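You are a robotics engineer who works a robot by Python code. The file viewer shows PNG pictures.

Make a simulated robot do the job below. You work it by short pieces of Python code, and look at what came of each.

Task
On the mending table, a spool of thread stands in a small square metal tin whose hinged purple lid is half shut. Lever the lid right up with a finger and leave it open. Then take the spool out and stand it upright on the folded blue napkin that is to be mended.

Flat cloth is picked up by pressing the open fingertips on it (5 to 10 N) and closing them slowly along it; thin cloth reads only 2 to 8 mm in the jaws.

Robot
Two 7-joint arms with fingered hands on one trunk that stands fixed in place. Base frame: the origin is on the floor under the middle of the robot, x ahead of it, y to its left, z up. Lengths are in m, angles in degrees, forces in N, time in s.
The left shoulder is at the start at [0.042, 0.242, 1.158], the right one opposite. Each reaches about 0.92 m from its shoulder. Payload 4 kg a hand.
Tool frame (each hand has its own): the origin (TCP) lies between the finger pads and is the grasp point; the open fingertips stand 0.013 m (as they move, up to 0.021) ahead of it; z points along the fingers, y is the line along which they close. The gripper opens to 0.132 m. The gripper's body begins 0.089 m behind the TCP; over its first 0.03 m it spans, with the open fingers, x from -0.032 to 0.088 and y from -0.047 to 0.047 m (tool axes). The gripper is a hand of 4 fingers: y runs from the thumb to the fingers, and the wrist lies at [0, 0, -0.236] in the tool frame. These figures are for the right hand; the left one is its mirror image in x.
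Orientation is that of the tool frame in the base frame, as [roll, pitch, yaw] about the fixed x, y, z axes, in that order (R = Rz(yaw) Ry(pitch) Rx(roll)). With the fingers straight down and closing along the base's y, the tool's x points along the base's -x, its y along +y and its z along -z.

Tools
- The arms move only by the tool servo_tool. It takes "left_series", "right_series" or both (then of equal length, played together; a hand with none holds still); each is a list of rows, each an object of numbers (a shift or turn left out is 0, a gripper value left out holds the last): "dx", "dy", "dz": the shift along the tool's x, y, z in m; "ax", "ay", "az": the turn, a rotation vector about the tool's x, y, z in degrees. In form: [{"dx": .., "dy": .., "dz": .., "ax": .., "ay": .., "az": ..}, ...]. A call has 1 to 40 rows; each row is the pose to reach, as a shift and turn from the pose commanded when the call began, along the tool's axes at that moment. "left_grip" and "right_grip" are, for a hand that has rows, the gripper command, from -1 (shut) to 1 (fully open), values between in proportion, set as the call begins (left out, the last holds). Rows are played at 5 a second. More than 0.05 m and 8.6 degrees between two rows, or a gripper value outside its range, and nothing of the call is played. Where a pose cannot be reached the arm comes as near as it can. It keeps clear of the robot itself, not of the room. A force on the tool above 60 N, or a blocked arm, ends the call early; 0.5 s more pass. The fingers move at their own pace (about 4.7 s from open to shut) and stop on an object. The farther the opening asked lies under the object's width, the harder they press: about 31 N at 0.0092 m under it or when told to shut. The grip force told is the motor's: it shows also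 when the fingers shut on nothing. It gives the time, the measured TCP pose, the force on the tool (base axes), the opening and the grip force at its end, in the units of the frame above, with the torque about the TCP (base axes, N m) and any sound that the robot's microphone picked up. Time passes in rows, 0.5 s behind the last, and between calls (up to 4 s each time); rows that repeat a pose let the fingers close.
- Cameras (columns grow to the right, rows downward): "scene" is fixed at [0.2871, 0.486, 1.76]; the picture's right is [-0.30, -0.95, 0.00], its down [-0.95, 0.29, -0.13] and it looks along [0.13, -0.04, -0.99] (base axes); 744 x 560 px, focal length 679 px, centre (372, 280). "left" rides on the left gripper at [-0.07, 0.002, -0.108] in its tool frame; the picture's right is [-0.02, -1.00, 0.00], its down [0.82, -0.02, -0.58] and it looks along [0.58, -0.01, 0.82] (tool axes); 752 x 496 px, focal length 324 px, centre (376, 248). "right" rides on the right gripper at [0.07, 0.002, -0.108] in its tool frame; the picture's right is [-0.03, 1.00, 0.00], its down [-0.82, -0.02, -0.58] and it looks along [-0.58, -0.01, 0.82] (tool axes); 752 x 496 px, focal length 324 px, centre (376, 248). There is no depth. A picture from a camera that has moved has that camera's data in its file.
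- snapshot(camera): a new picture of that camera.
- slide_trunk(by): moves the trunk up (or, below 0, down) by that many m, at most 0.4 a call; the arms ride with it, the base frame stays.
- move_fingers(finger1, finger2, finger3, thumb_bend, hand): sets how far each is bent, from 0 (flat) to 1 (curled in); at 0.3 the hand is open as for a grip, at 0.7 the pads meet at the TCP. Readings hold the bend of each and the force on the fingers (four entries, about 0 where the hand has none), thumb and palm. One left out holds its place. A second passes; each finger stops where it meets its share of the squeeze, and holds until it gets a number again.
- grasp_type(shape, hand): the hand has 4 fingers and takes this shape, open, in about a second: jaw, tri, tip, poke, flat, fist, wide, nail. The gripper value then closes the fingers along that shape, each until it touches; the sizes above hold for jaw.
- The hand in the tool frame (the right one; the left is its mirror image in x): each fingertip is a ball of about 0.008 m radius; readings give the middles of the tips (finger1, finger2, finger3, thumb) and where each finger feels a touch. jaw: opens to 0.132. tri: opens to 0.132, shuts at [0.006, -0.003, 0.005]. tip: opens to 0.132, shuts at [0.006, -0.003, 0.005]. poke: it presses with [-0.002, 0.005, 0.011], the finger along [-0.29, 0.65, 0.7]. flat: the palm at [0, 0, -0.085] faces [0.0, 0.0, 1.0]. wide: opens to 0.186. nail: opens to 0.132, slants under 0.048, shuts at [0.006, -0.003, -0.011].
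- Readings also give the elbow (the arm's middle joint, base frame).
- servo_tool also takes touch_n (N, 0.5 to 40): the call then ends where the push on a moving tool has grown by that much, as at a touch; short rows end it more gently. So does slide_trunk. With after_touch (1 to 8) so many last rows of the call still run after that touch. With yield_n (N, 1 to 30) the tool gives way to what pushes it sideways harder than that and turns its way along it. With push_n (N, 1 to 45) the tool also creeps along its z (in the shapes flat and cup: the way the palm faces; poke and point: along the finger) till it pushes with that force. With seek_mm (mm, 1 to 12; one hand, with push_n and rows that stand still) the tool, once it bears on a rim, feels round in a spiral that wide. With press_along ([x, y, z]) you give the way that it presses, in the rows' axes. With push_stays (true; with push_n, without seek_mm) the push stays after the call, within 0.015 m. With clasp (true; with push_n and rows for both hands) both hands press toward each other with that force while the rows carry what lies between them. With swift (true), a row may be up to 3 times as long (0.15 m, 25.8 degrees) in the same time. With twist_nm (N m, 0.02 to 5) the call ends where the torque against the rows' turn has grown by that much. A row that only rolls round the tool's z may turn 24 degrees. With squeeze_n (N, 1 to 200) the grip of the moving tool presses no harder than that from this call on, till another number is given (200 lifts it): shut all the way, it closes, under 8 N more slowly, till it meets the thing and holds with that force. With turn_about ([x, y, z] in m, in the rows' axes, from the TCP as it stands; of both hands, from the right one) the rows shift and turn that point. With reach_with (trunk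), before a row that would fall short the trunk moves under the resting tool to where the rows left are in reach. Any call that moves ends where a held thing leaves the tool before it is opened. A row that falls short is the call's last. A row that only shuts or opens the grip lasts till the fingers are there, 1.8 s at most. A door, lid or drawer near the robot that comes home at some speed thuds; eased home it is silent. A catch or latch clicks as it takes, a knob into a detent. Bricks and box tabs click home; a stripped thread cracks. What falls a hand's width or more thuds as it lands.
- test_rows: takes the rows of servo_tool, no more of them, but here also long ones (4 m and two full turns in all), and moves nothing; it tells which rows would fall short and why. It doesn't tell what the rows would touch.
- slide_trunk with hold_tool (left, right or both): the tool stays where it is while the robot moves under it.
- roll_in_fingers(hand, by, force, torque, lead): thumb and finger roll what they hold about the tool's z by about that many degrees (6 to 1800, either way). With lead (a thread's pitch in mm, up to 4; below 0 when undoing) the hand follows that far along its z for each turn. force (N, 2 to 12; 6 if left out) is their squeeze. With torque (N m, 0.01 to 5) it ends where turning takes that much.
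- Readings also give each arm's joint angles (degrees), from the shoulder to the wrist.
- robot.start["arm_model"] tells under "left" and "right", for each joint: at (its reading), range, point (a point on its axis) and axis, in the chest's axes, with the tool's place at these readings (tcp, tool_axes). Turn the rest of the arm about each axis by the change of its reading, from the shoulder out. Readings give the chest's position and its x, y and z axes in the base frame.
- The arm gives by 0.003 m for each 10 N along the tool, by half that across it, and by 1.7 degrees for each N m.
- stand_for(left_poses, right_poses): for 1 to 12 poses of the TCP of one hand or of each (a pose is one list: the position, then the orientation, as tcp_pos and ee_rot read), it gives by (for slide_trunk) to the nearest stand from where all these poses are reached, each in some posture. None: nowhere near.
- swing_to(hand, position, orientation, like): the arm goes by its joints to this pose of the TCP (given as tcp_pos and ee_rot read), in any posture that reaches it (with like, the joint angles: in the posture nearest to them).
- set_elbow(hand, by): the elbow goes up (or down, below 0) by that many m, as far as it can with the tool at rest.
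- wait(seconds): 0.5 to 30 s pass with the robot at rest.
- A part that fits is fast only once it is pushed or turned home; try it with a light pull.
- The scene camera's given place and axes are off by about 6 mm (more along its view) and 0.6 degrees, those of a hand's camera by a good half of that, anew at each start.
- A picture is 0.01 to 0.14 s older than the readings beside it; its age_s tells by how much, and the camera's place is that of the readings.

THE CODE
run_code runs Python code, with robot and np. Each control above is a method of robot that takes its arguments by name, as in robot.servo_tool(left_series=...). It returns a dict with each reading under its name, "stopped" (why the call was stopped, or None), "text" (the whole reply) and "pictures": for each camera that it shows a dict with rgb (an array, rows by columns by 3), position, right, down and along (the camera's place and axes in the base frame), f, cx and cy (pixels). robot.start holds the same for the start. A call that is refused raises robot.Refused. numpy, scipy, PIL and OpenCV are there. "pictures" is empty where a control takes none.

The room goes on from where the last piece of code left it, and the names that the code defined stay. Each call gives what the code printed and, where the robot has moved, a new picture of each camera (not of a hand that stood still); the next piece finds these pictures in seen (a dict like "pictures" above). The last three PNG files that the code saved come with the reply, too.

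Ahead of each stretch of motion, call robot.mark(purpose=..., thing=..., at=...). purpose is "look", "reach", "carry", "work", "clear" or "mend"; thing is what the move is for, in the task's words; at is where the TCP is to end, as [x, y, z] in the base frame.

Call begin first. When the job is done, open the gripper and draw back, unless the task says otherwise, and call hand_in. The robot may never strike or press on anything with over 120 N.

Request:
begin()

```text
The code runs in /workdir/runs/start0.
t: 0.0
left_tcp_pos: [0.3046, 0.4659, 1.0583]
left_ee_rot: [-180.0, 0.0, -179.9]
left_contact_force: [0.4, 0.0, -0.5]
left_ft_torque: [0.02, 0.03, -0.02]
left_opening: 0.1319
left_gripper_force: 0.0
left_shape: jaw
left_bend: [0.3, 0.3, 0.3, 0.3]
left_finger forces: [0.0, 0.1, 0.1, 0.0, 0.0, 0.0]
left_fingertips: [[-0.0183, 0.0746, 0.0053], [0.0179, 0.0734, 0.0043], [0.0184, -0.0733, 0.0049], [-0.0176, -0.0736, 0.0053]]
left_joint angles: [31.8, 121.7, -21.2, 124.7, -61.7, 81.7, -70.5]
left_elbow: [-0.0114, 0.55, 1.3312]
right_tcp_pos: [0.5354, 0.0915, 1.0304]
right_ee_rot: [-180.0, 0.0, -179.9]
right_contact_force: [-0.4, 0.7, -0.4]
right_ft_torque: [0.0, 0.01, 0.01]
right_opening: 0.1322
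right_gripper_force: 0.1
right_shape: jaw
right_bend: [0.3, 0.3, 0.3, 0.3]
right_finger forces: [0.1, 0.0, 0.0, 0.1, 0.0, 0.0]
right_fingertips: [[0.0183, 0.0734, 0.0051], [-0.0171, 0.0739, 0.0053], [-0.0179, -0.0738, 0.0049], [0.018, -0.0734, 0.0046]]
right_joint angles: [95.0, -4.4, -69.7, 65.3, 81.5, -108.4, -21.6]
right_elbow: [0.3926, -0.1833, 1.1703]
trunk travel left (down, up): [-0.385, 0.37]
chest position: [0.0233, 0.0005, 1.1571]
chest axes: [[0.9964, 0.0, -0.085], [0.0, 1.0, -0.0001], [0.085, 0.0001, 0.9964]]
at 0 s; pictures: scene, right, left
```

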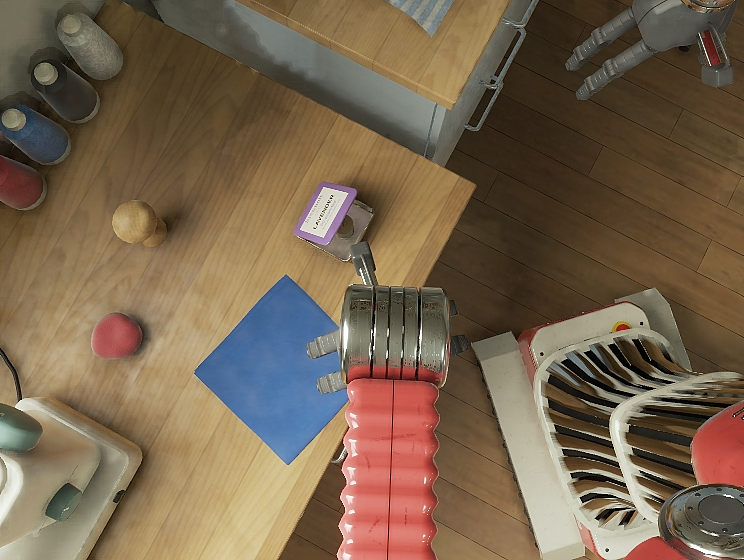

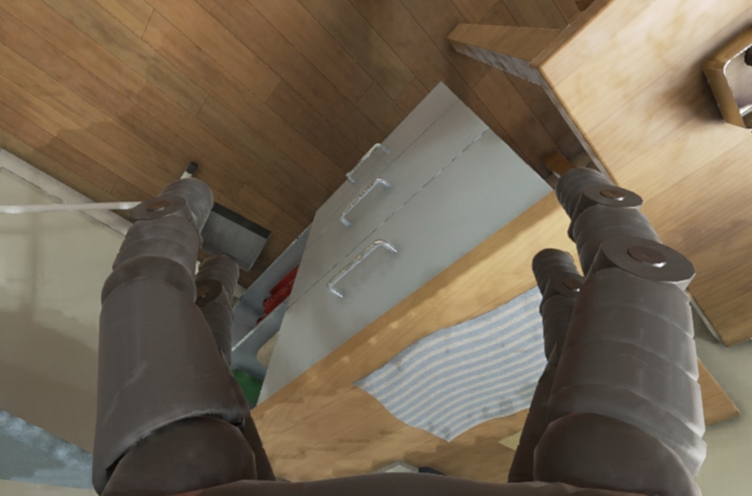

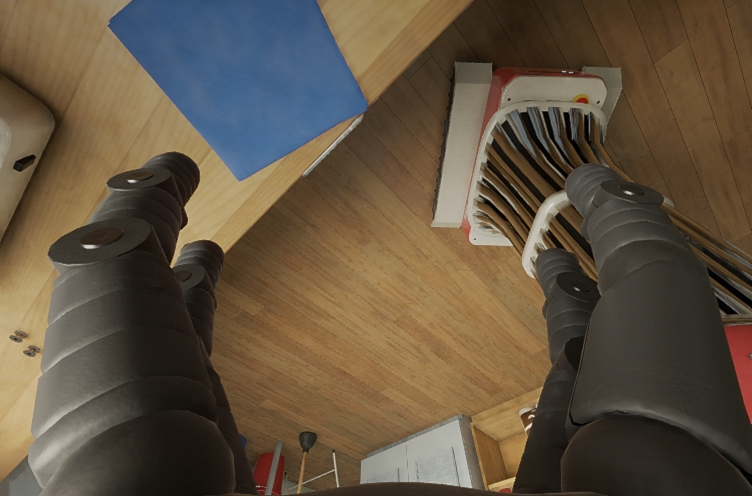

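```python
from PIL import Image
import cv2
S=robot.start
print(S.keys())
for k,p in S['pictures'].items():
    print(k,{a:b for a,b in p.items() if a!='rgb'})
print(S['arm_model'])
def crop(p,box,s,name):
    im=Image.fromarray(p['rgb']).crop(box)
    im=im.resize((im.width*s,im.height*s),Image.BICUBIC); im.save(name)
P0=S['pictures']
crop(P0['scene'],(280,165,400,285),8,'a.png')
crop(P0['right'],(632,0,752,160),6,'b.png')
```

```text
dict_keys(['stopped', 'text', 't', 'left_tcp_pos', 'left_ee_rot', 'left_contact_force', 'left_ft_torque', 'left_opening', 'left_gripper_force', 'left_shape', 'left_bend', 'left_finger forces', 'left_fingertips', 'left_joint angles', 'left_elbow', 'right_tcp_pos', 'right_ee_rot', 'right_contact_force', 'right_ft_torque', 'right_opening', 'right_gripper_force', 'right_shape', 'right_bend', 'right_finger forces', 'right_fingertips', 'right_joint angles', 'right_elbow', 'trunk travel left (down, up)', 'chest position', 'chest axes', 'pictures', 'arm_model'])
scene {'position': array([0.2871, 0.486 , 1.76  ]), 'right': array([-0.2968, -0.9549,  0.    ]), 'down': array([-0.9466,  0.2942, -0.132 ]), 'along': array([ 0.126 , -0.0392, -0.9913]), 'f': 678.6, 'cx': 372.0, 'cy': 280.0, 'age_s': 0.037}
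right {'position': array([0.4664, 0.0938, 1.1391]), 'right': array([2.640e-02, 9.997e-01, 2.000e-04]), 'down': array([ 0.8166, -0.0216,  0.5768]), 'along': array([ 0.5766, -0.015 , -0.8168]), 'f': 324.4, 'cx': 376.0, 'cy': 248.0, 'age_s': 0.013}
left {'position': array([0.3747, 0.4695, 1.1647]), 'right': array([ 2.740e-02, -9.996e-01, -2.000e-04]), 'down': array([-0.8158, -0.0225,  0.5779]), 'along': array([-0.5777, -0.0157, -0.8161]), 'f': 324.4, 'cx': 376.0, 'cy': 248.0, 'age_s': 0.015}
{'left': {'at': [31.8, 121.71, -21.15, 124.7, -61.69, 81.7, -70.54], 'range': [[-66.0, 170.0], [-23.0, 147.0], [-147.0, 147.0], [2.0, 144.0], [-164.0, 164.0], [-115.0, 115.0], [-172.0, 172.0]], 'point': [[0.019, 0.1703, 0.0015], [0.019, 0.2423, 0.0015], [-0.0104, 0.3325, 0.0488], [-0.0496, 0.549, 0.1665], [0.0586, 0.5396, 0.1752], [0.2677, 0.4667, 0.161], [0.2724, 0.4667, 0.1062]], 'axis': [[0.0, -1.0, -0.0001], [0.8495, 0.0, 0.5276], [0.2773, -0.8507, -0.4466], [0.112, 0.4903, -0.8643], [-0.9424, 0.3283, 0.0641], [0.3306, 0.9433, 0.0293], [-0.0858, -0.0009, 0.9963]], 'slides': [False, False, False, False, False, False, False], 'tcp': [0.288, 0.4669, -0.0745], 'tool_axes': [[-0.9963, -0.0013, -0.0858], [-0.0014, 1.0, 0.0007], [0.0858, 0.0009, -0.9963]]}, 'right': {'at': [95.05, -4.43, -69.72, 65.3, 81.46, -108.42, -21.61], 'range': [[-66.0, 170.0], [-23.0, 147.0], [-147.0, 147.0], [2.0, 144.0], [-164.0, 164.0], [-115.0, 115.0], [-172.0, 172.0]], 'point': [[0.019, -0.1705, 0.0014], [0.019, -0.2425, 0.0014], [0.1244, -0.2343, 0.0108], [0.367, -0.1863, 0.0431], [0.4297, -0.1041, 0.0773], [0.5011, 0.0916, 0.1538], [0.5057, 0.0917, 0.099]], 'axis': [[0.0, -1.0, -0.0001], [0.0887, 0.0001, -0.9961], [0.9931, 0.0772, 0.0884], [-0.0565, -0.3456, 0.9367], [0.3215, 0.8819, 0.3448], [0.9264, -0.3684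, 0.0785], [0.0846, 0.0005, -0.9964]], 'slides': [False, False, False, False, False, False, False], 'tcp': [0.5211, 0.0918, -0.0817], 'tool_axes': [[-0.9964, 0.0, -0.0846], [0.0, 1.0, 0.0005], [0.0846, 0.0005, -0.9964]]}}
at 0 s; pictures: a.png, b.png
```

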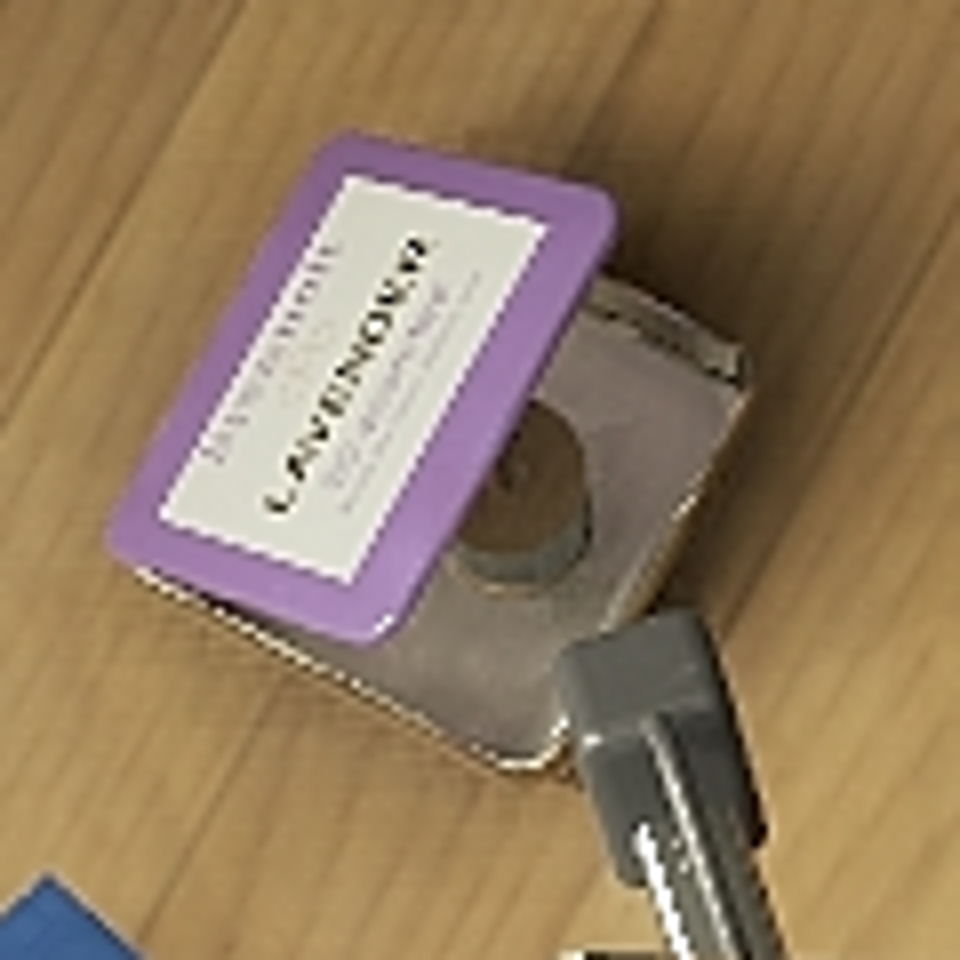

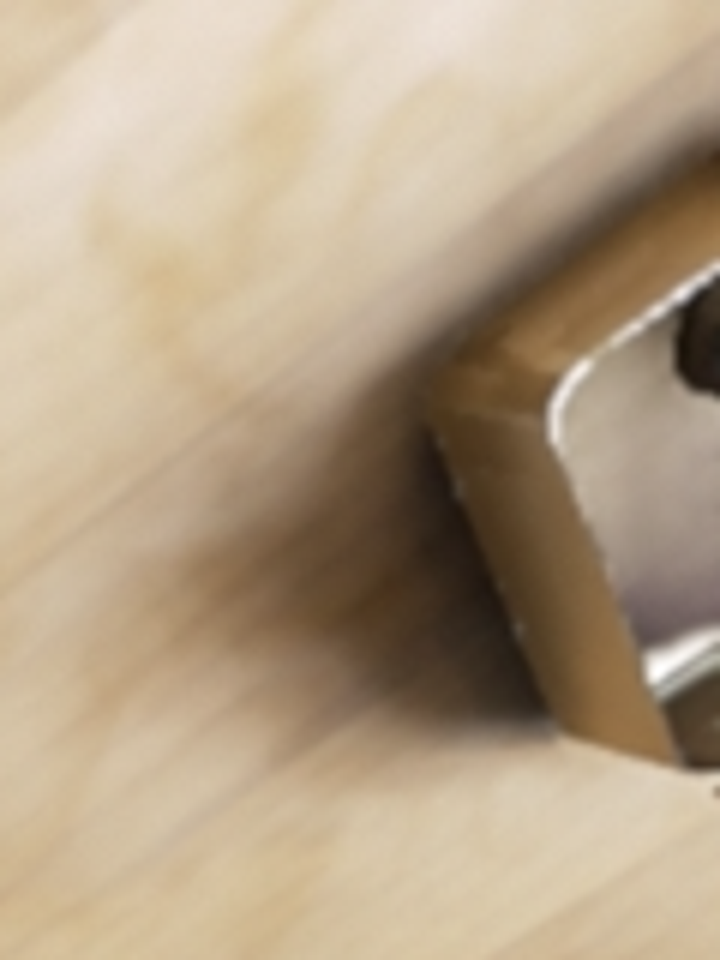

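```python
from scipy.spatial.transform import Rotation as Rot
np.set_printoptions(precision=4,suppress=True)
def ray(p,u,v):
    d=p['along']+p['right']*(u-p['cx'])/p['f']+p['down']*(v-p['cy'])/p['f']
    return np.array(p['position']),d/np.linalg.norm(d)
def onz(p,u,v,z):
    o,d=ray(p,u,v); return o+d*(z-o[2])/d[2]
def tri(*obs):
    A=np.zeros((3,3));b=np.zeros(3);rs=[]
    for p,u,v in obs:
        o,d=ray(p,u,v);M=np.eye(3)-np.outer(d,d);A+=M;b+=M@o;rs.append((M,o))
    x=np.linalg.solve(A,b)
    return x,[round(float(np.linalg.norm(M@(x-o))),4) for M,o in rs]
def proj(p,X):
    d=np.array(X)-p['position']
    z=d@p['along']
    return np.stack([p['cx']+p['f']*(d@p['right'])/z,p['cy']+p['f']*(d@p['down'])/z],-1)
sc,L,R=P0['scene'],P0['left'],P0['right']
print('corner',tri((sc,475.5,183.5),(R,540,67)))
print('nap',tri((sc,194,371),(L,109,24)),tri((sc,288,464),(L,240,180)))
print('tin rim corner',tri((sc,280+745/8,165+360/8),(R,632+555/6,400/6)))
crop(sc,(180,260,400,480),4,'a.png')
crop(L,(90,0,400,200),3,'b.png')
crop(R,(440,0,752,220),3,'c.png')
```

```text
corner (array([0.5079, 0.2557, 0.7712]), [0.0019, 0.0019])
nap (array([0.3624, 0.7297, 0.7801]), [0.0006, 0.0006]) (array([0.1975, 0.6403, 0.7695]), [0.0015, 0.0015])
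tin rim corner (array([0.5092, 0.416 , 0.7958]), [0.002, 0.002])
at 0 s; pictures: a.png, b.png, c.png
```

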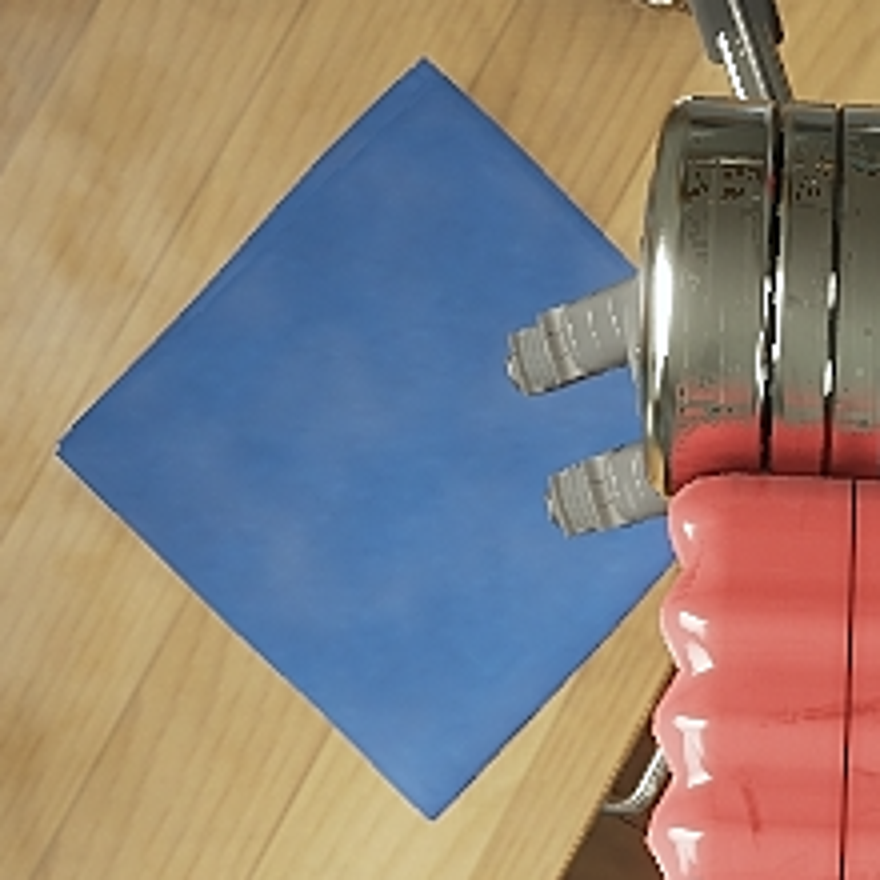

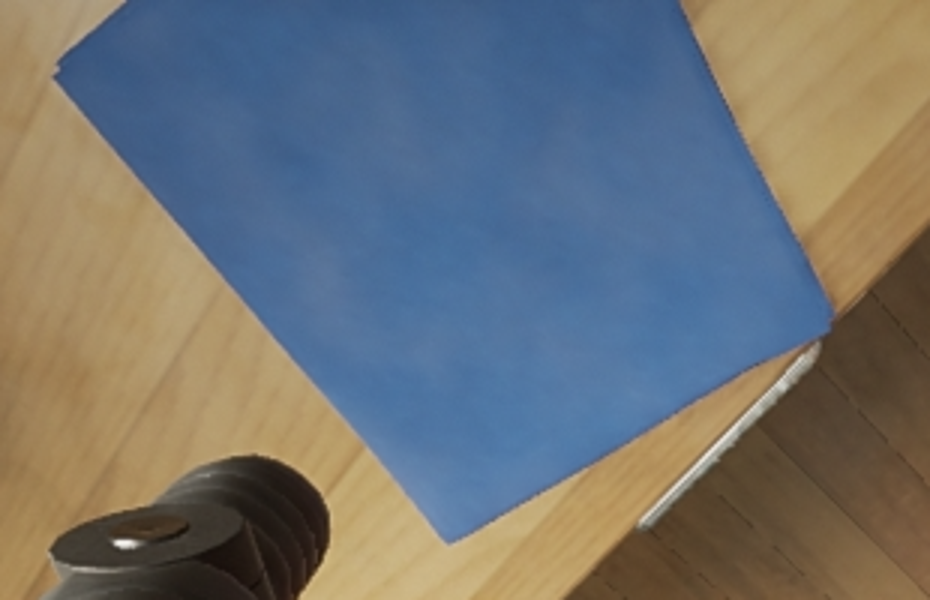

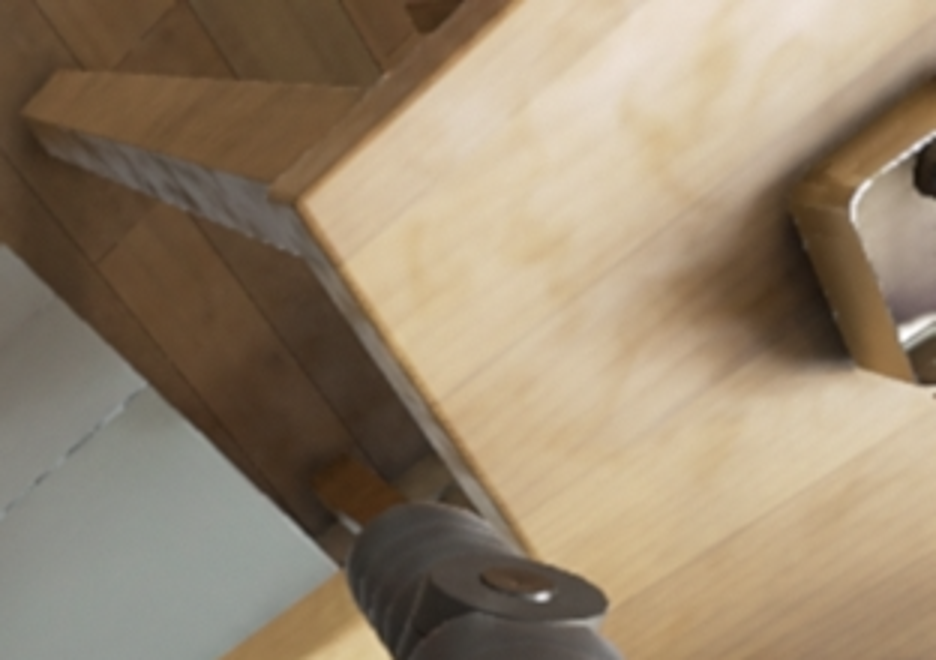

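```python
c8=lambda x,y:(280+x/8-0.5,165+y/8-0.5)
for n,(x,y) in dict(fr=(760,350),fl=(535,790),bl=(100,555),br=(330,115)).items():
    print(n,onz(sc,*c8(x,y),0.80))
for z in (0.84,0.86,0.88):
    print(z,onz(sc,*c8(635,190),z),onz(sc,*c8(385,660),z))
print('spool',onz(sc,*c8(512,475),0.80),onz(sc,*c8(585,475),0.80))
print('table edge',onz(sc,475.5,183.5,.77),onz(sc,275,559,.77),onz(sc,105,0,.77))
nap=[onz(sc,u,v,.775) for u,v in((285.5,274),(194,372),(288,464.5))]
print(nap,(nap[0]+nap[2])/2)
print('darning',onz(sc,135,222,.85),'cushion',onz(sc,118,335,.79))
```

```text
fr [0.5081 0.4135 0.8   ]
fl [0.4431 0.4759 0.8   ]
bl [0.5073 0.5382 0.8   ]
br [0.5731 0.4752 0.8   ]
0.84 [0.5326 0.4288 0.84  ] [0.4659 0.4943 0.84  ]
0.86 [0.5272 0.4301 0.86  ] [0.462  0.4942 0.86  ]
0.88 [0.5219 0.4313 0.88  ] [0.4582 0.494  0.88  ]
spool [0.4993 0.4631 0.8   ] [0.4954 0.4505 0.8   ]
table edge [0.5063 0.2553 0.77  ] [0.0781 0.6927 0.77  ] [0.9564 0.7133 0.77  ]
[array([0.4584, 0.5655, 0.775 ]), array([0.3608, 0.7311, 0.775 ]), array([0.1964, 0.6385, 0.775 ])] [0.3274 0.602  0.775 ]
darning [0.5755 0.7359 0.85  ] cushion [0.4423 0.8171 0.79  ]
at 0 s; pictures: none, as the robot has not moved
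```

```python
robot.mark(purpose="reach",thing="purple lid of the tin",at=[0.48,0.448,0.85])
r=robot.grasp_type(shape='poke',hand='left')
print(r['text'])
```

```text
t: 1.6
left_tcp_pos: [0.3044, 0.4663, 1.0581]
left_ee_rot: [-180.0, 0.0, -179.9]
left_contact_force: [0.4, 0.0, 0.0]
left_ft_torque: [0.0, -0.01, 0.0]
left_opening: 0.0
left_gripper_force: 0.2
left_shape: poke
left_bend: [0.78, 0.81, 0.8, 0.31]
left_finger forces: [0.0, 0.0, 0.0, 0.0, 0.1, 0.0]
left_fingertips: [[-0.0173, 0.0122, -0.0283], [0.0173, 0.0098, -0.0311], [0.0182, -0.0099, -0.0307], [-0.0016, -0.0002, 0.004]]
left_joint angles: [31.8, 121.7, -21.2, 124.7, -61.7, 81.7, -70.6]
left_elbow: [-0.0114, 0.55, 1.3312]
right_tcp_pos: [0.5352, 0.0919, 1.0299]
right_ee_rot: [-180.0, 0.0, -179.9]
right_contact_force: [0.3, 0.7, -0.1]
right_ft_torque: [0.01, 0.05, -0.03]
right_opening: 0.1322
right_gripper_force: 0.0
right_shape: jaw
right_bend: [0.3, 0.3, 0.3, 0.3]
right_finger forces: [0.0, 0.1, 0.0, 0.0, 0.1, 0.0]
right_fingertips: [[0.0183, 0.0734, 0.0051], [-0.0171, 0.0739, 0.0053], [-0.0179, -0.0738, 0.0049], [0.018, -0.0734, 0.0046]]
right_joint angles: [95.0, -4.5, -69.7, 65.3, 81.5, -108.4, -21.6]
right_elbow: [0.3926, -0.1833, 1.1703]
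trunk travel left (down, up): [-0.385, 0.37]
chest position: [0.0234, 0.0005, 1.1571]
chest axes: [[0.9964, 0.0, -0.085], [0.0, 1.0, -0.0001], [0.085, 0.0001, 0.9964]]
at 2 s; pictures: scene, left
```

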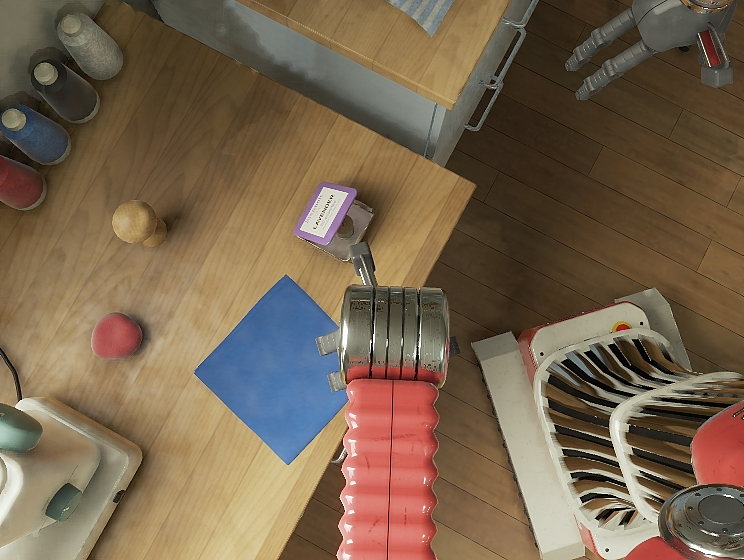

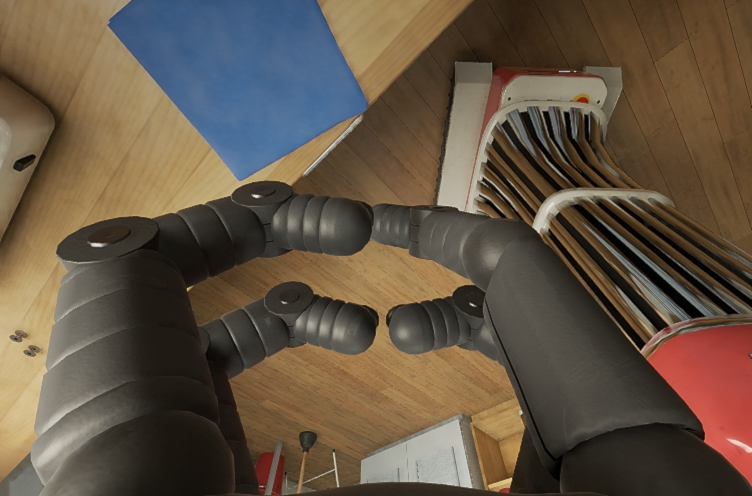

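```python
last=r
def pose(r=None):
    r=r or last
    return np.array(r['left_tcp_pos'],float),Rot.from_euler('xyz',r['left_ee_rot'],degrees=True)
def ori(head,tilt,roll=0):
    # head: direction of tin's back; tilt: fingers lean from straight down toward it; camera on the back/top side at roll 0
    b=np.array([np.cos(np.radians(head)),np.sin(np.radians(head)),0]);up=np.array([0,0,1.])
    t=np.radians(tilt)
    z=b*np.sin(t)-up*np.cos(t); y=np.cross(up,b); x=np.cross(y,z)
    return Rot.from_matrix(np.stack([x,y,z],1))*Rot.from_euler('z',roll,degrees=True)
def rows_of(poses,base=None):
    p0,R0=base or pose()
    out=[]
    for p,Rr in poses:
        d=R0.inv().apply(np.array(p)-p0);a=(R0.inv()*Rr).as_rotvec(degrees=True)
        out.append(dict(zip(('dx','dy','dz','ax','ay','az'),map(float,(*d,*a)))))
    return out
def line(p1,R1,start=None,step=0.03,ang=6,ease=True,ctrl=None):
    p0,R0=start or pose();p1=np.array(p1,float)
    rv=(R0.inv()*R1).as_rotvec()
    Ln=np.linalg.norm(p1-p0) if ctrl is None else np.linalg.norm(ctrl-p0)+np.linalg.norm(p1-ctrl)
    n=int(np.ceil(max(Ln/step,np.degrees(np.linalg.norm(rv))/ang,1)))
    out=[]
    for i in range(1,n+1):
        t=i/n
        if ease:t=0.5*t+0.5*(3*t*t-2*t**3)
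        p=p0+(p1-p0)*t if ctrl is None else (1-t)**2*p0+2*t*(1-t)*ctrl+t*t*p1
        out.append((p,R0*Rot.from_rotvec(rv*t)))
    return out
def brief(r):
    global last
    last=r
    print('stopped',r['stopped'])
    for l in r['text'].split('\n'):
        if not l.startswith(('right_','chest','trunk')):print(l)
b=np.array([.7,.714,0]);H=np.array([0.540,0.507,0.80])
pre=H-b*0.115+[0,0,0.06]
for tilt,roll in((60,0),(55,45),(50,90)):
    Rp=ori(45.5,tilt,roll)
    print(tilt,roll,Rp.as_matrix()[:,1])
    t=robot.test_rows(left_series=rows_of(line(pre,Rp)))
    print(t['text'])
```

```text
60 0 [-0.7133  0.7009  0.    ]
every row is in reach
left fingertips at the last pose, as now bent (base frame): [[0.439, 0.423, 0.891], [0.426, 0.406, 0.861], [0.441, 0.393, 0.861], [0.462, 0.428, 0.86]]
55 45 [-0.2201  0.7849  0.5792]
every row is in reach
left fingertips at the last pose, as now bent (base frame): [[0.454, 0.415, 0.894], [0.424, 0.418, 0.875], [0.429, 0.403, 0.863], [0.462, 0.427, 0.859]]
50 90 [0.4505 0.4585 0.766 ]
every row is in reach
left fingertips at the last pose, as now bent (base frame): [[0.462, 0.403, 0.888], [0.433, 0.425, 0.889], [0.425, 0.417, 0.873], [0.461, 0.427, 0.858]]
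at 2 s; pictures: scene
```

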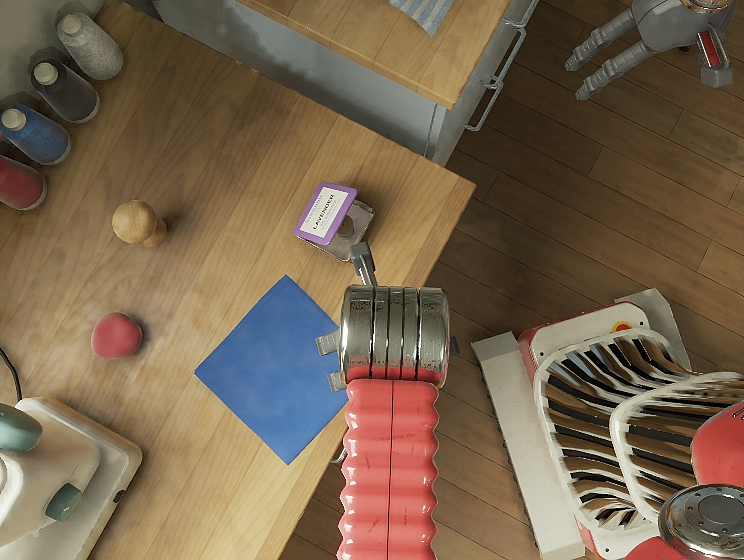

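```python
Rp=ori(45.5,55,0)
pre=H-b*0.15+[0,0,0.07]
p0,_=pose()
path=line(pre,Rp,ctrl=pre-b*0.05+[0,0,0.04])
r=robot.servo_tool(left_series=rows_of(path));brief(r)
cmd=path[-1]
```

```text
stopped None
t: 3.9
left_tcp_pos: [0.3833, 0.3994, 0.9423]
left_ee_rot: [174.0, 25.7, -160.9]
left_contact_force: [0.3, -0.4, 0.9]
left_ft_torque: [-0.03, 0.0, -0.02]
left_opening: 0.0
left_gripper_force: 0.1
left_shape: poke
left_bend: [0.8, 0.81, 0.8, 0.31]
left_finger forces: [0.0, 0.1, 0.0, 0.0, 0.1, 0.0]
left_fingertips: [[-0.0174, 0.013, -0.0323], [0.0189, 0.0111, -0.033], [0.0173, -0.01, -0.0331], [0.0003, -0.0009, 0.0047]]
left_joint angles: [-3.7, 112.5, -1.0, 143.8, -113.0, 67.3, -4.0]
left_elbow: [0.09, 0.5707, 1.2879]
left hand out of reach, approached as far as the arm can: row 6 (row 6: joint 4 at its end (1 is at the shoulder); short by 0.006 m and 2.0 degrees)
left joints allow a turn about the tool's z of: [180.0, -180.0]
at 4 s; pictures: scene, left
```

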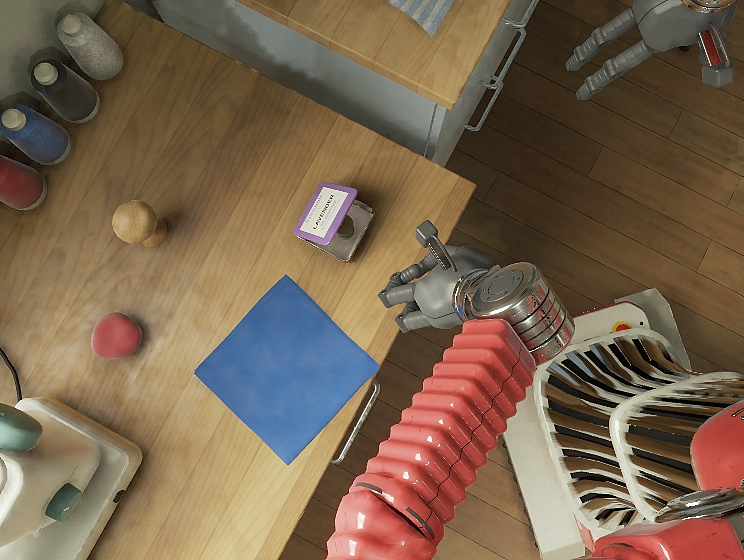

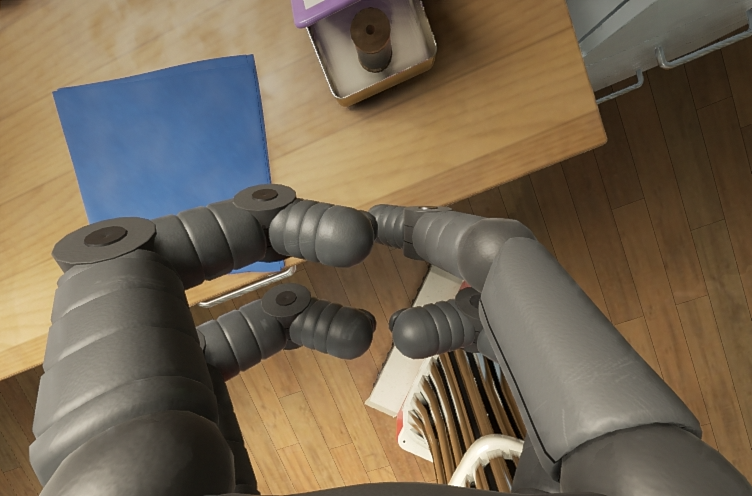

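```python
P1=dict(seen)
print({a:b for a,b in P1['left'].items() if a!='rgb'})
crop(P1['scene'],(280,165,400,285),8,'a.png')
crop(P1['left'],(280,0,450,120),7,'b.png')
```

```text
{'position': array([0.4003, 0.3986, 1.0698]), 'right': array([ 0.3904, -0.9169, -0.0826]), 'down': array([-0.9027, -0.3989,  0.1617]), 'along': array([-0.1812,  0.0114, -0.9834]), 'f': 324.4, 'cx': 376.0, 'cy': 248.0, 'age_s': 0.042}
at 4 s; pictures: a.png, b.png
```

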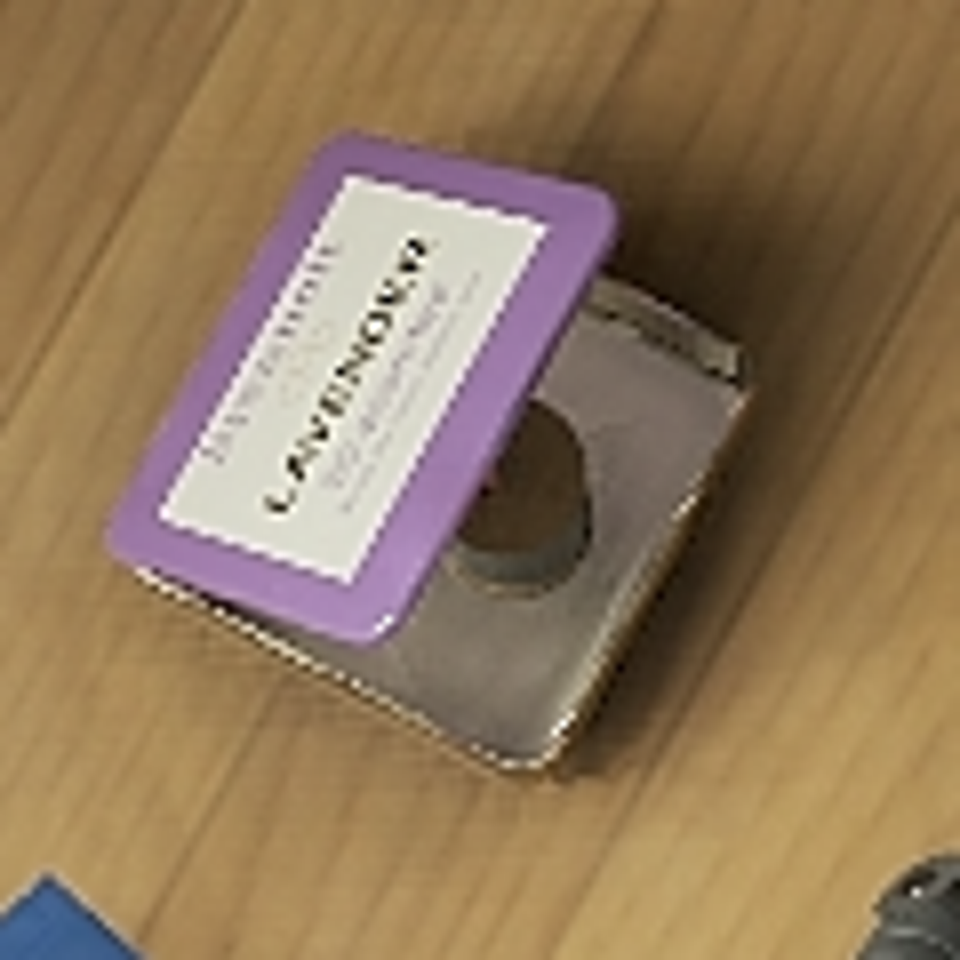

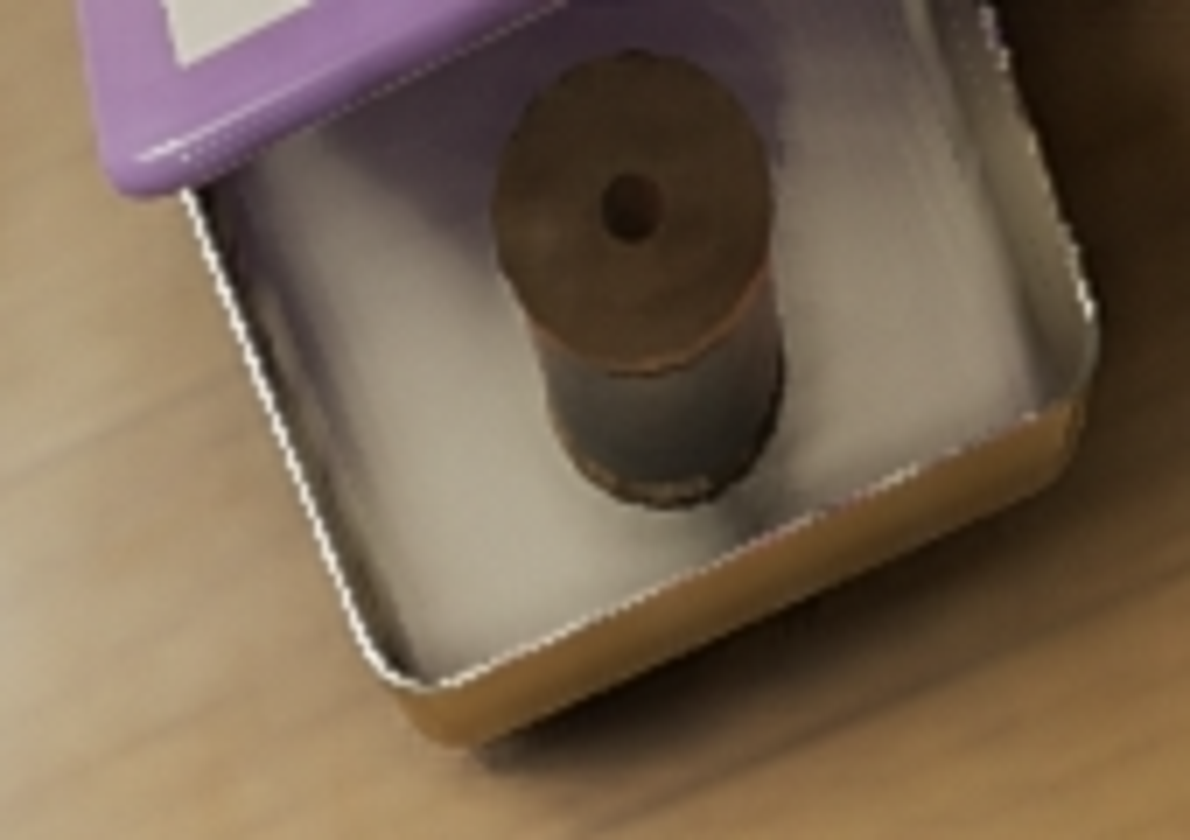

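```python
L1=P1['left'];s1=P1['scene']
c7=lambda x,y:(280+x/7-0.5,y/7-0.5)
pts={'label_fl':[(s1,*c8(352,585)),(L1,*c7(182,68))],
'spooltop':[(s1,*c8(508,476)),(L1,*c7(632,207))],
'rim_fl':[(s1,*c8(525,768)),(L1,*c7(410,685))],
'rim_fr':[(s1,*c8(745,365)),(L1,*c7(1088,375)),(R,632+557/6,400/6)],
'corner':[(s1,475.5,183.5),(R,540,67),(L1,607,142)],
'napA':[(s1,194,372),(L,108,24),(L1,53,92)],
'napB':[(s1,285.5,274),(L1,253,54)],
'napC':[(s1,288,464.5),(L,240,181)],
'napD':[(s1,379,368),(L,367,108),(L1,284,270)]}
for k,v in pts.items():print(k,tri(*v))
print(tri(*pts['napA'][1:]),tri(*pts['napD'][1:]),tri(*pts['corner'][1:]),tri(*pts['rim_fr'][1:]))
for z in (0.81,0.82,0.83):
    a=onz(L1,*c7(492,207),z);c=onz(L1,*c7(773,207),z);print(z,(a+c)/2,np.linalg.norm(a-c))
for z in (0.77,0.775):
    a=onz(L1,*c7(546,378),z);c=onz(L1,*c7(786,378),z);print(z,(a+c)/2,np.linalg.norm(a-c))
```

```text
label_fl (array([0.4762, 0.4956, 0.8616]), [0.0006, 0.0006])
spooltop (array([0.493 , 0.4644, 0.829 ]), [0.0001, 0.0001])
rim_fl (array([0.4484, 0.4764, 0.8013]), [0.0011, 0.0011])
rim_fr (array([0.5093, 0.4182, 0.7942]), [0.0024, 0.0017, 0.002])
corner (array([0.5084, 0.2566, 0.7683]), [0.0024, 0.0019, 0.0012])
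napA (array([0.3611, 0.7303, 0.7795]), [0.0007, 0.002, 0.0013])
napB (array([0.4585, 0.5653, 0.7772]), [0.0005, 0.0005])
napC (array([0.1968, 0.6402, 0.771 ]), [0.0013, 0.0013])
napD (array([0.2882, 0.4765, 0.7662]), [0.0016, 0.0021, 0.0009])
(array([0.3614, 0.7316, 0.7783]), [0.0016, 0.0016]) (array([0.2894, 0.4768, 0.7686]), [0.0013, 0.0013]) (array([0.5094, 0.2575, 0.7674]), [0.0009, 0.0009]) (array([0.5109, 0.4203, 0.7916]), [0.0009, 0.0009])
0.81 [0.5004 0.4696 0.81  ] 0.029632834451887163
0.82 [0.4966 0.4669 0.82  ] 0.028492232663900757
0.83 [0.4927 0.4642 0.83  ] 0.02735163087591436
0.77 [0.4998 0.4693 0.77  ] 0.029463814836803635
0.775 [0.4981 0.4681 0.775 ] 0.02897242366207377
at 4 s; pictures: none, as the robot has not moved
```

```python
H=np.array([0.543,0.512,0.795])
Rp=ori(45.5,52,0)
pre=H-b*0.135+[0,0,0.065]
path=line(pre,Rp)
t=robot.test_rows(left_series=rows_of(path));print(t['text'])
if 'every row is in reach' in t['text']:
    r=robot.servo_tool(left_series=rows_of(path));brief(r);cmd=path[-1]
```

```text
every row is in reach
left fingertips at the last pose, as now bent (base frame): [[0.428, 0.416, 0.895], [0.413, 0.4, 0.867], [0.429, 0.384, 0.867], [0.45, 0.421, 0.858]]
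stopped None
t: 5.6
left_tcp_pos: [0.4469, 0.4178, 0.8607]
left_ee_rot: [179.8, 52.4, -134.8]
left_contact_force: [0.3, -0.2, -0.6]
left_ft_torque: [0.01, 0.01, 0.0]
left_opening: 0.0
left_gripper_force: 0.1
left_shape: poke
left_bend: [0.8, 0.81, 0.8, 0.31]
left_finger forces: [0.0, 0.1, 0.0, 0.0, 0.1, 0.0]
left_fingertips: [[-0.0174, 0.013, -0.0323], [0.0189, 0.0111, -0.033], [0.0173, -0.01, -0.0331], [0.0003, -0.0009, 0.0047]]
left_joint angles: [-57.5, 130.2, 21.6, 135.6, -150.9, 86.5, 56.6]
left_elbow: [0.2676, 0.5071, 1.245]
left joints allow a turn about the tool's z of: [240.0, -120.0]
at 6 s; pictures: scene, left
```

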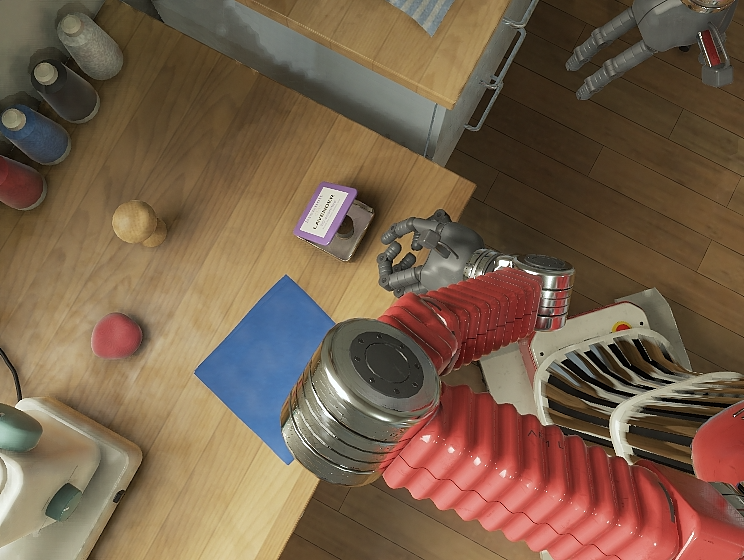

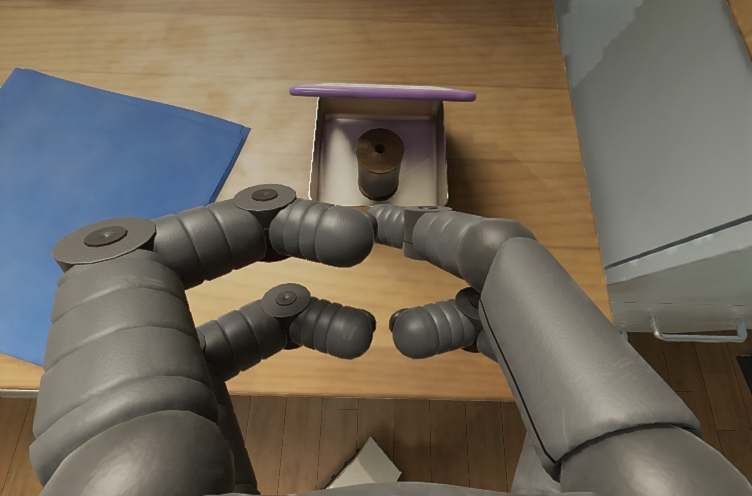

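```python
P2=dict(seen);L2=P2['left']
print({a:b for a,b in L2.items() if a!='rgb'})
crop(L2,(280,70,490,220),6,'a.png')
crop(P2['scene'],(280,165,460,305),6,'b.png')
```

```text
{'position': array([0.4161, 0.3893, 0.9828]), 'right': array([ 0.7223, -0.6914,  0.0185]), 'down': array([-0.6566, -0.6938, -0.2961]), 'along': array([ 0.2175,  0.2016, -0.955 ]), 'f': 324.4, 'cx': 376.0, 'cy': 248.0, 'age_s': 0.032}
at 6 s; pictures: a.png, b.png
```

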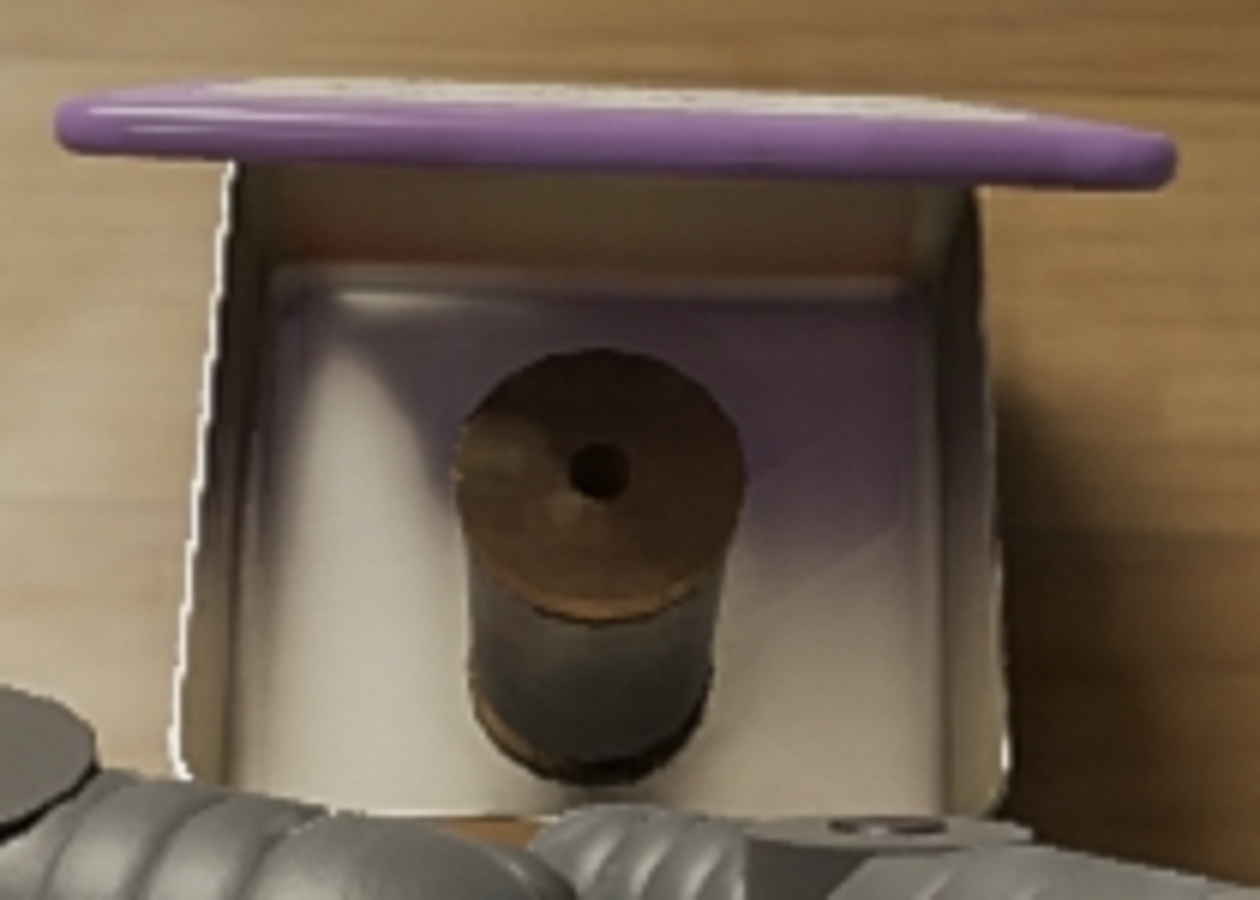

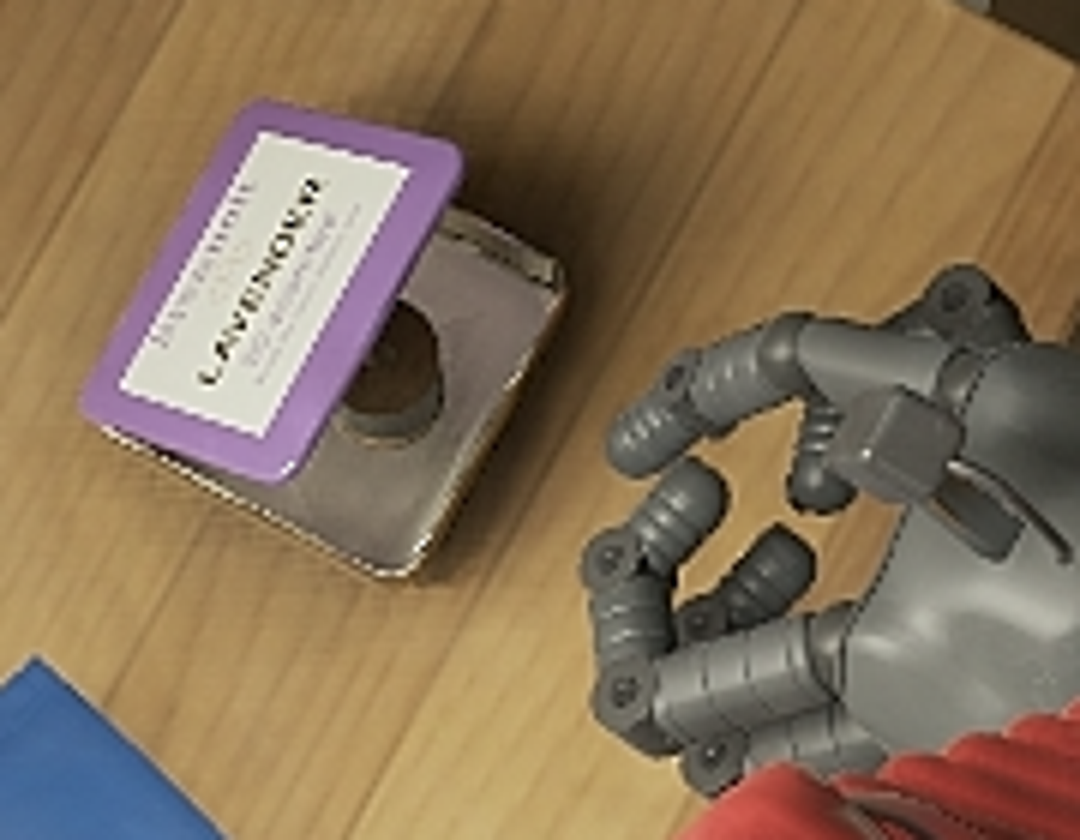

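```python
from scipy.optimize import least_squares
c6=lambda x,y:(280+x/6-0.5,70+y/6-0.5)
p,Rr=pose();tip=p+Rr.apply(last['left_fingertips'][3])
print('tip',tip,'scene sees',onz(P2['scene'],280+637/6-.5,165+445/6-.5,tip[2]), 'proj in L2',(proj(L2,tip)-[280,70]+.5)*6)
print('f1 joint',tri((P2['scene'],280+612/6-.5,165+555/6-.5),(L2,265,195)))
print('spool',tri((L1,*c7(632,207)),(L2,*c6(600,470))))
def model(q):
    hx,hy,hz,hd,W,th,Ll,Wl,ss,sl,sz,sr,z0,ox,oy,tk=q
    b=np.array([np.cos(hd),np.sin(hd),0]);l=np.array([-b[1],b[0],0]);up=np.array([0,0,1.]);H=np.array([hx,hy,hz])
    d=-b*np.cos(th)+up*np.sin(th);n=b*np.sin(th)+up*np.cos(th)
    E={}
    E['rl']=(H+l*W/2,H+l*W/2-b*W);E['rr']=(H-l*W/2,H-l*W/2-b*W);E['rf']=(H-b*W+l*W/2,H-b*W-l*W/2)
    dz=up*(z0-hz)
    E['bf']=(E['rf'][0]+dz,E['rf'][1]+dz)
    E['lf_lo']=(H+d*Ll+l*Wl/2,H+d*Ll-l*Wl/2);E['lf_hi']=tuple(x+n*tk for x in E['lf_lo'])
    E['ll']=(H+l*Wl/2+n*tk/2,H+l*Wl/2+d*Ll+n*tk/2);E['lr']=(H-l*Wl/2+n*tk/2,H-l*Wl/2+d*Ll+n*tk/2)
    E['lb']=(H+l*Wl/2+n*tk,H-l*Wl/2+n*tk)
    sp=H-b*ss+l*sl
    return E,np.array([sp[0],sp[1],sz]),np.array([sp[0],sp[1],z0+0.003]),l
def dline(p,e,uv,off=0):
    a,c=proj(p,e[0]-off),proj(p,e[1]-off);t=(c-a)/np.linalg.norm(c-a);w=np.array(uv)-a
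    return t[0]*w[1]-t[1]*w[0]
def res(q):
    E,st,sb,l=model(q);off=np.array([q[13],q[14],0]);o=[]
    for k,uv in[('rl',(228,175)),('rl',(178,700)),('rr',(978,220)),('rr',(1007,740)),('rf',(470,815)),('lf_lo',(200,158)),('lf_lo',(1050,190)),('lf_hi',(250,103)),('lf_hi',(1000,132)),('ll',(54,122)),('lr',(1180,160))]:o.append(dline(L2,E[k],c6(*uv)))
    for k,uv in[('rl',(190,205)),('rl',(350,630)),('rr',(990,20)),('rr',(1090,310)),('rf',(480,668)),('rf',(1000,428)),('bf',(520,730)),('bf',(1000,505)),('lf_lo',(220,178)),('lf_lo',(560,5)),('ll',(78,20))]:o.append(dline(L1,E[k],c7(*uv)))
    for k,uv in[('rl',(160,585)),('rl',(480,755)),('rf',(565,725)),('rf',(735,420)),('rr',(620,282)),('rr',(725,335)),('lf_lo',(612,250)),('lf_lo',(412,610)),('ll',(130,565)),('ll',(340,643)),('lr',(380,131)),('lr',(590,184)),('lb',(310,160)),('lb',(115,510))]:o.append(dline(s1,E[k],c8(*uv),off))
    o+=list(proj(L2,st)-c6(600,470))+list(proj(L1,st)-c7(632,207))+list(proj(s1,st-off)-c8(508,476))
    o+=list(proj(L2,sb)-c6(590,670))+list(proj(L1,sb)-c7(666,375))
    o+=[proj(L2,st+l*q[11])[0]-c6(453,470)[0],proj(L2,st-l*q[11])[0]-c6(747,470)[0],proj(L2,sb+l*q[11])[0]-c6(467,670)[0],proj(L2,sb-l*q[11])[0]-c6(713,670)[0]]
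    return np.array(o)
q0=[.543,.512,.795,np.radians(45.5),.09,.78,.09,.092,.06,0,.812,.0145,.77,0,0,.004]
f=least_squares(res,q0,x_scale=0.01,loss='soft_l1');q=f.x
print(dict(zip('hx hy hz hd W th Ll Wl ss sl sz sr z0 ox oy tk'.split(),q.round(4))),np.degrees(q[[3,5]]));print(res(q).round(1));print(model(q)[1])
```

```text
tip [0.45   0.4197 0.8576] scene sees [0.4502 0.4159 0.8576] proj in L2 [596.1707 979.0608]
f1 joint (array([0.4209, 0.4323, 0.9111]), [0.0013, 0.0013])
spool (array([0.4976, 0.4673, 0.8181]), [0.0002, 0.0002])
{'hx': np.float64(0.5396), 'hy': np.float64(0.5091), 'hz': np.float64(0.7979), 'hd': np.float64(0.7825), 'W': np.float64(0.0874), 'th': np.float64(0.7912), 'Ll': np.float64(0.0896), 'Wl': np.float64(0.0902), 'ss': np.float64(0.0587), 'sl': np.float64(-0.0001), 'sz': np.float64(0.8169), 'sr': np.float64(0.0145), 'z0': np.float64(0.7737), 'ox': np.float64(0.0016), 'oy': np.float64(0.0034), 'tk': np.float64(0.0039)} [44.8329 45.3346]
[-0.5 -0.5  0.3 -0.7 -0.2 -0.4  0.1 -0.3  0.3 -0.1 -0.2  0.2  1.2  0.4
  0.5 -0.1 -0.4  0.8 -0.2  0.6  0.1 -0.2  0.3  0.5 -0.1  0.4 -0.3 -0.4
 -0.3 -0.6 -0.4  0.3 -0.7  0.2  0.2  0.1 -0.2  0.3  0.3 -0.5 -0.2 -0.5
 -0.1  0.4  0.2 -0.3 -0.2 -0.1 -0.1 -0.1]
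[0.4981 0.4677 0.8169]
at 6 s; pictures: none, as the robot has not moved
```

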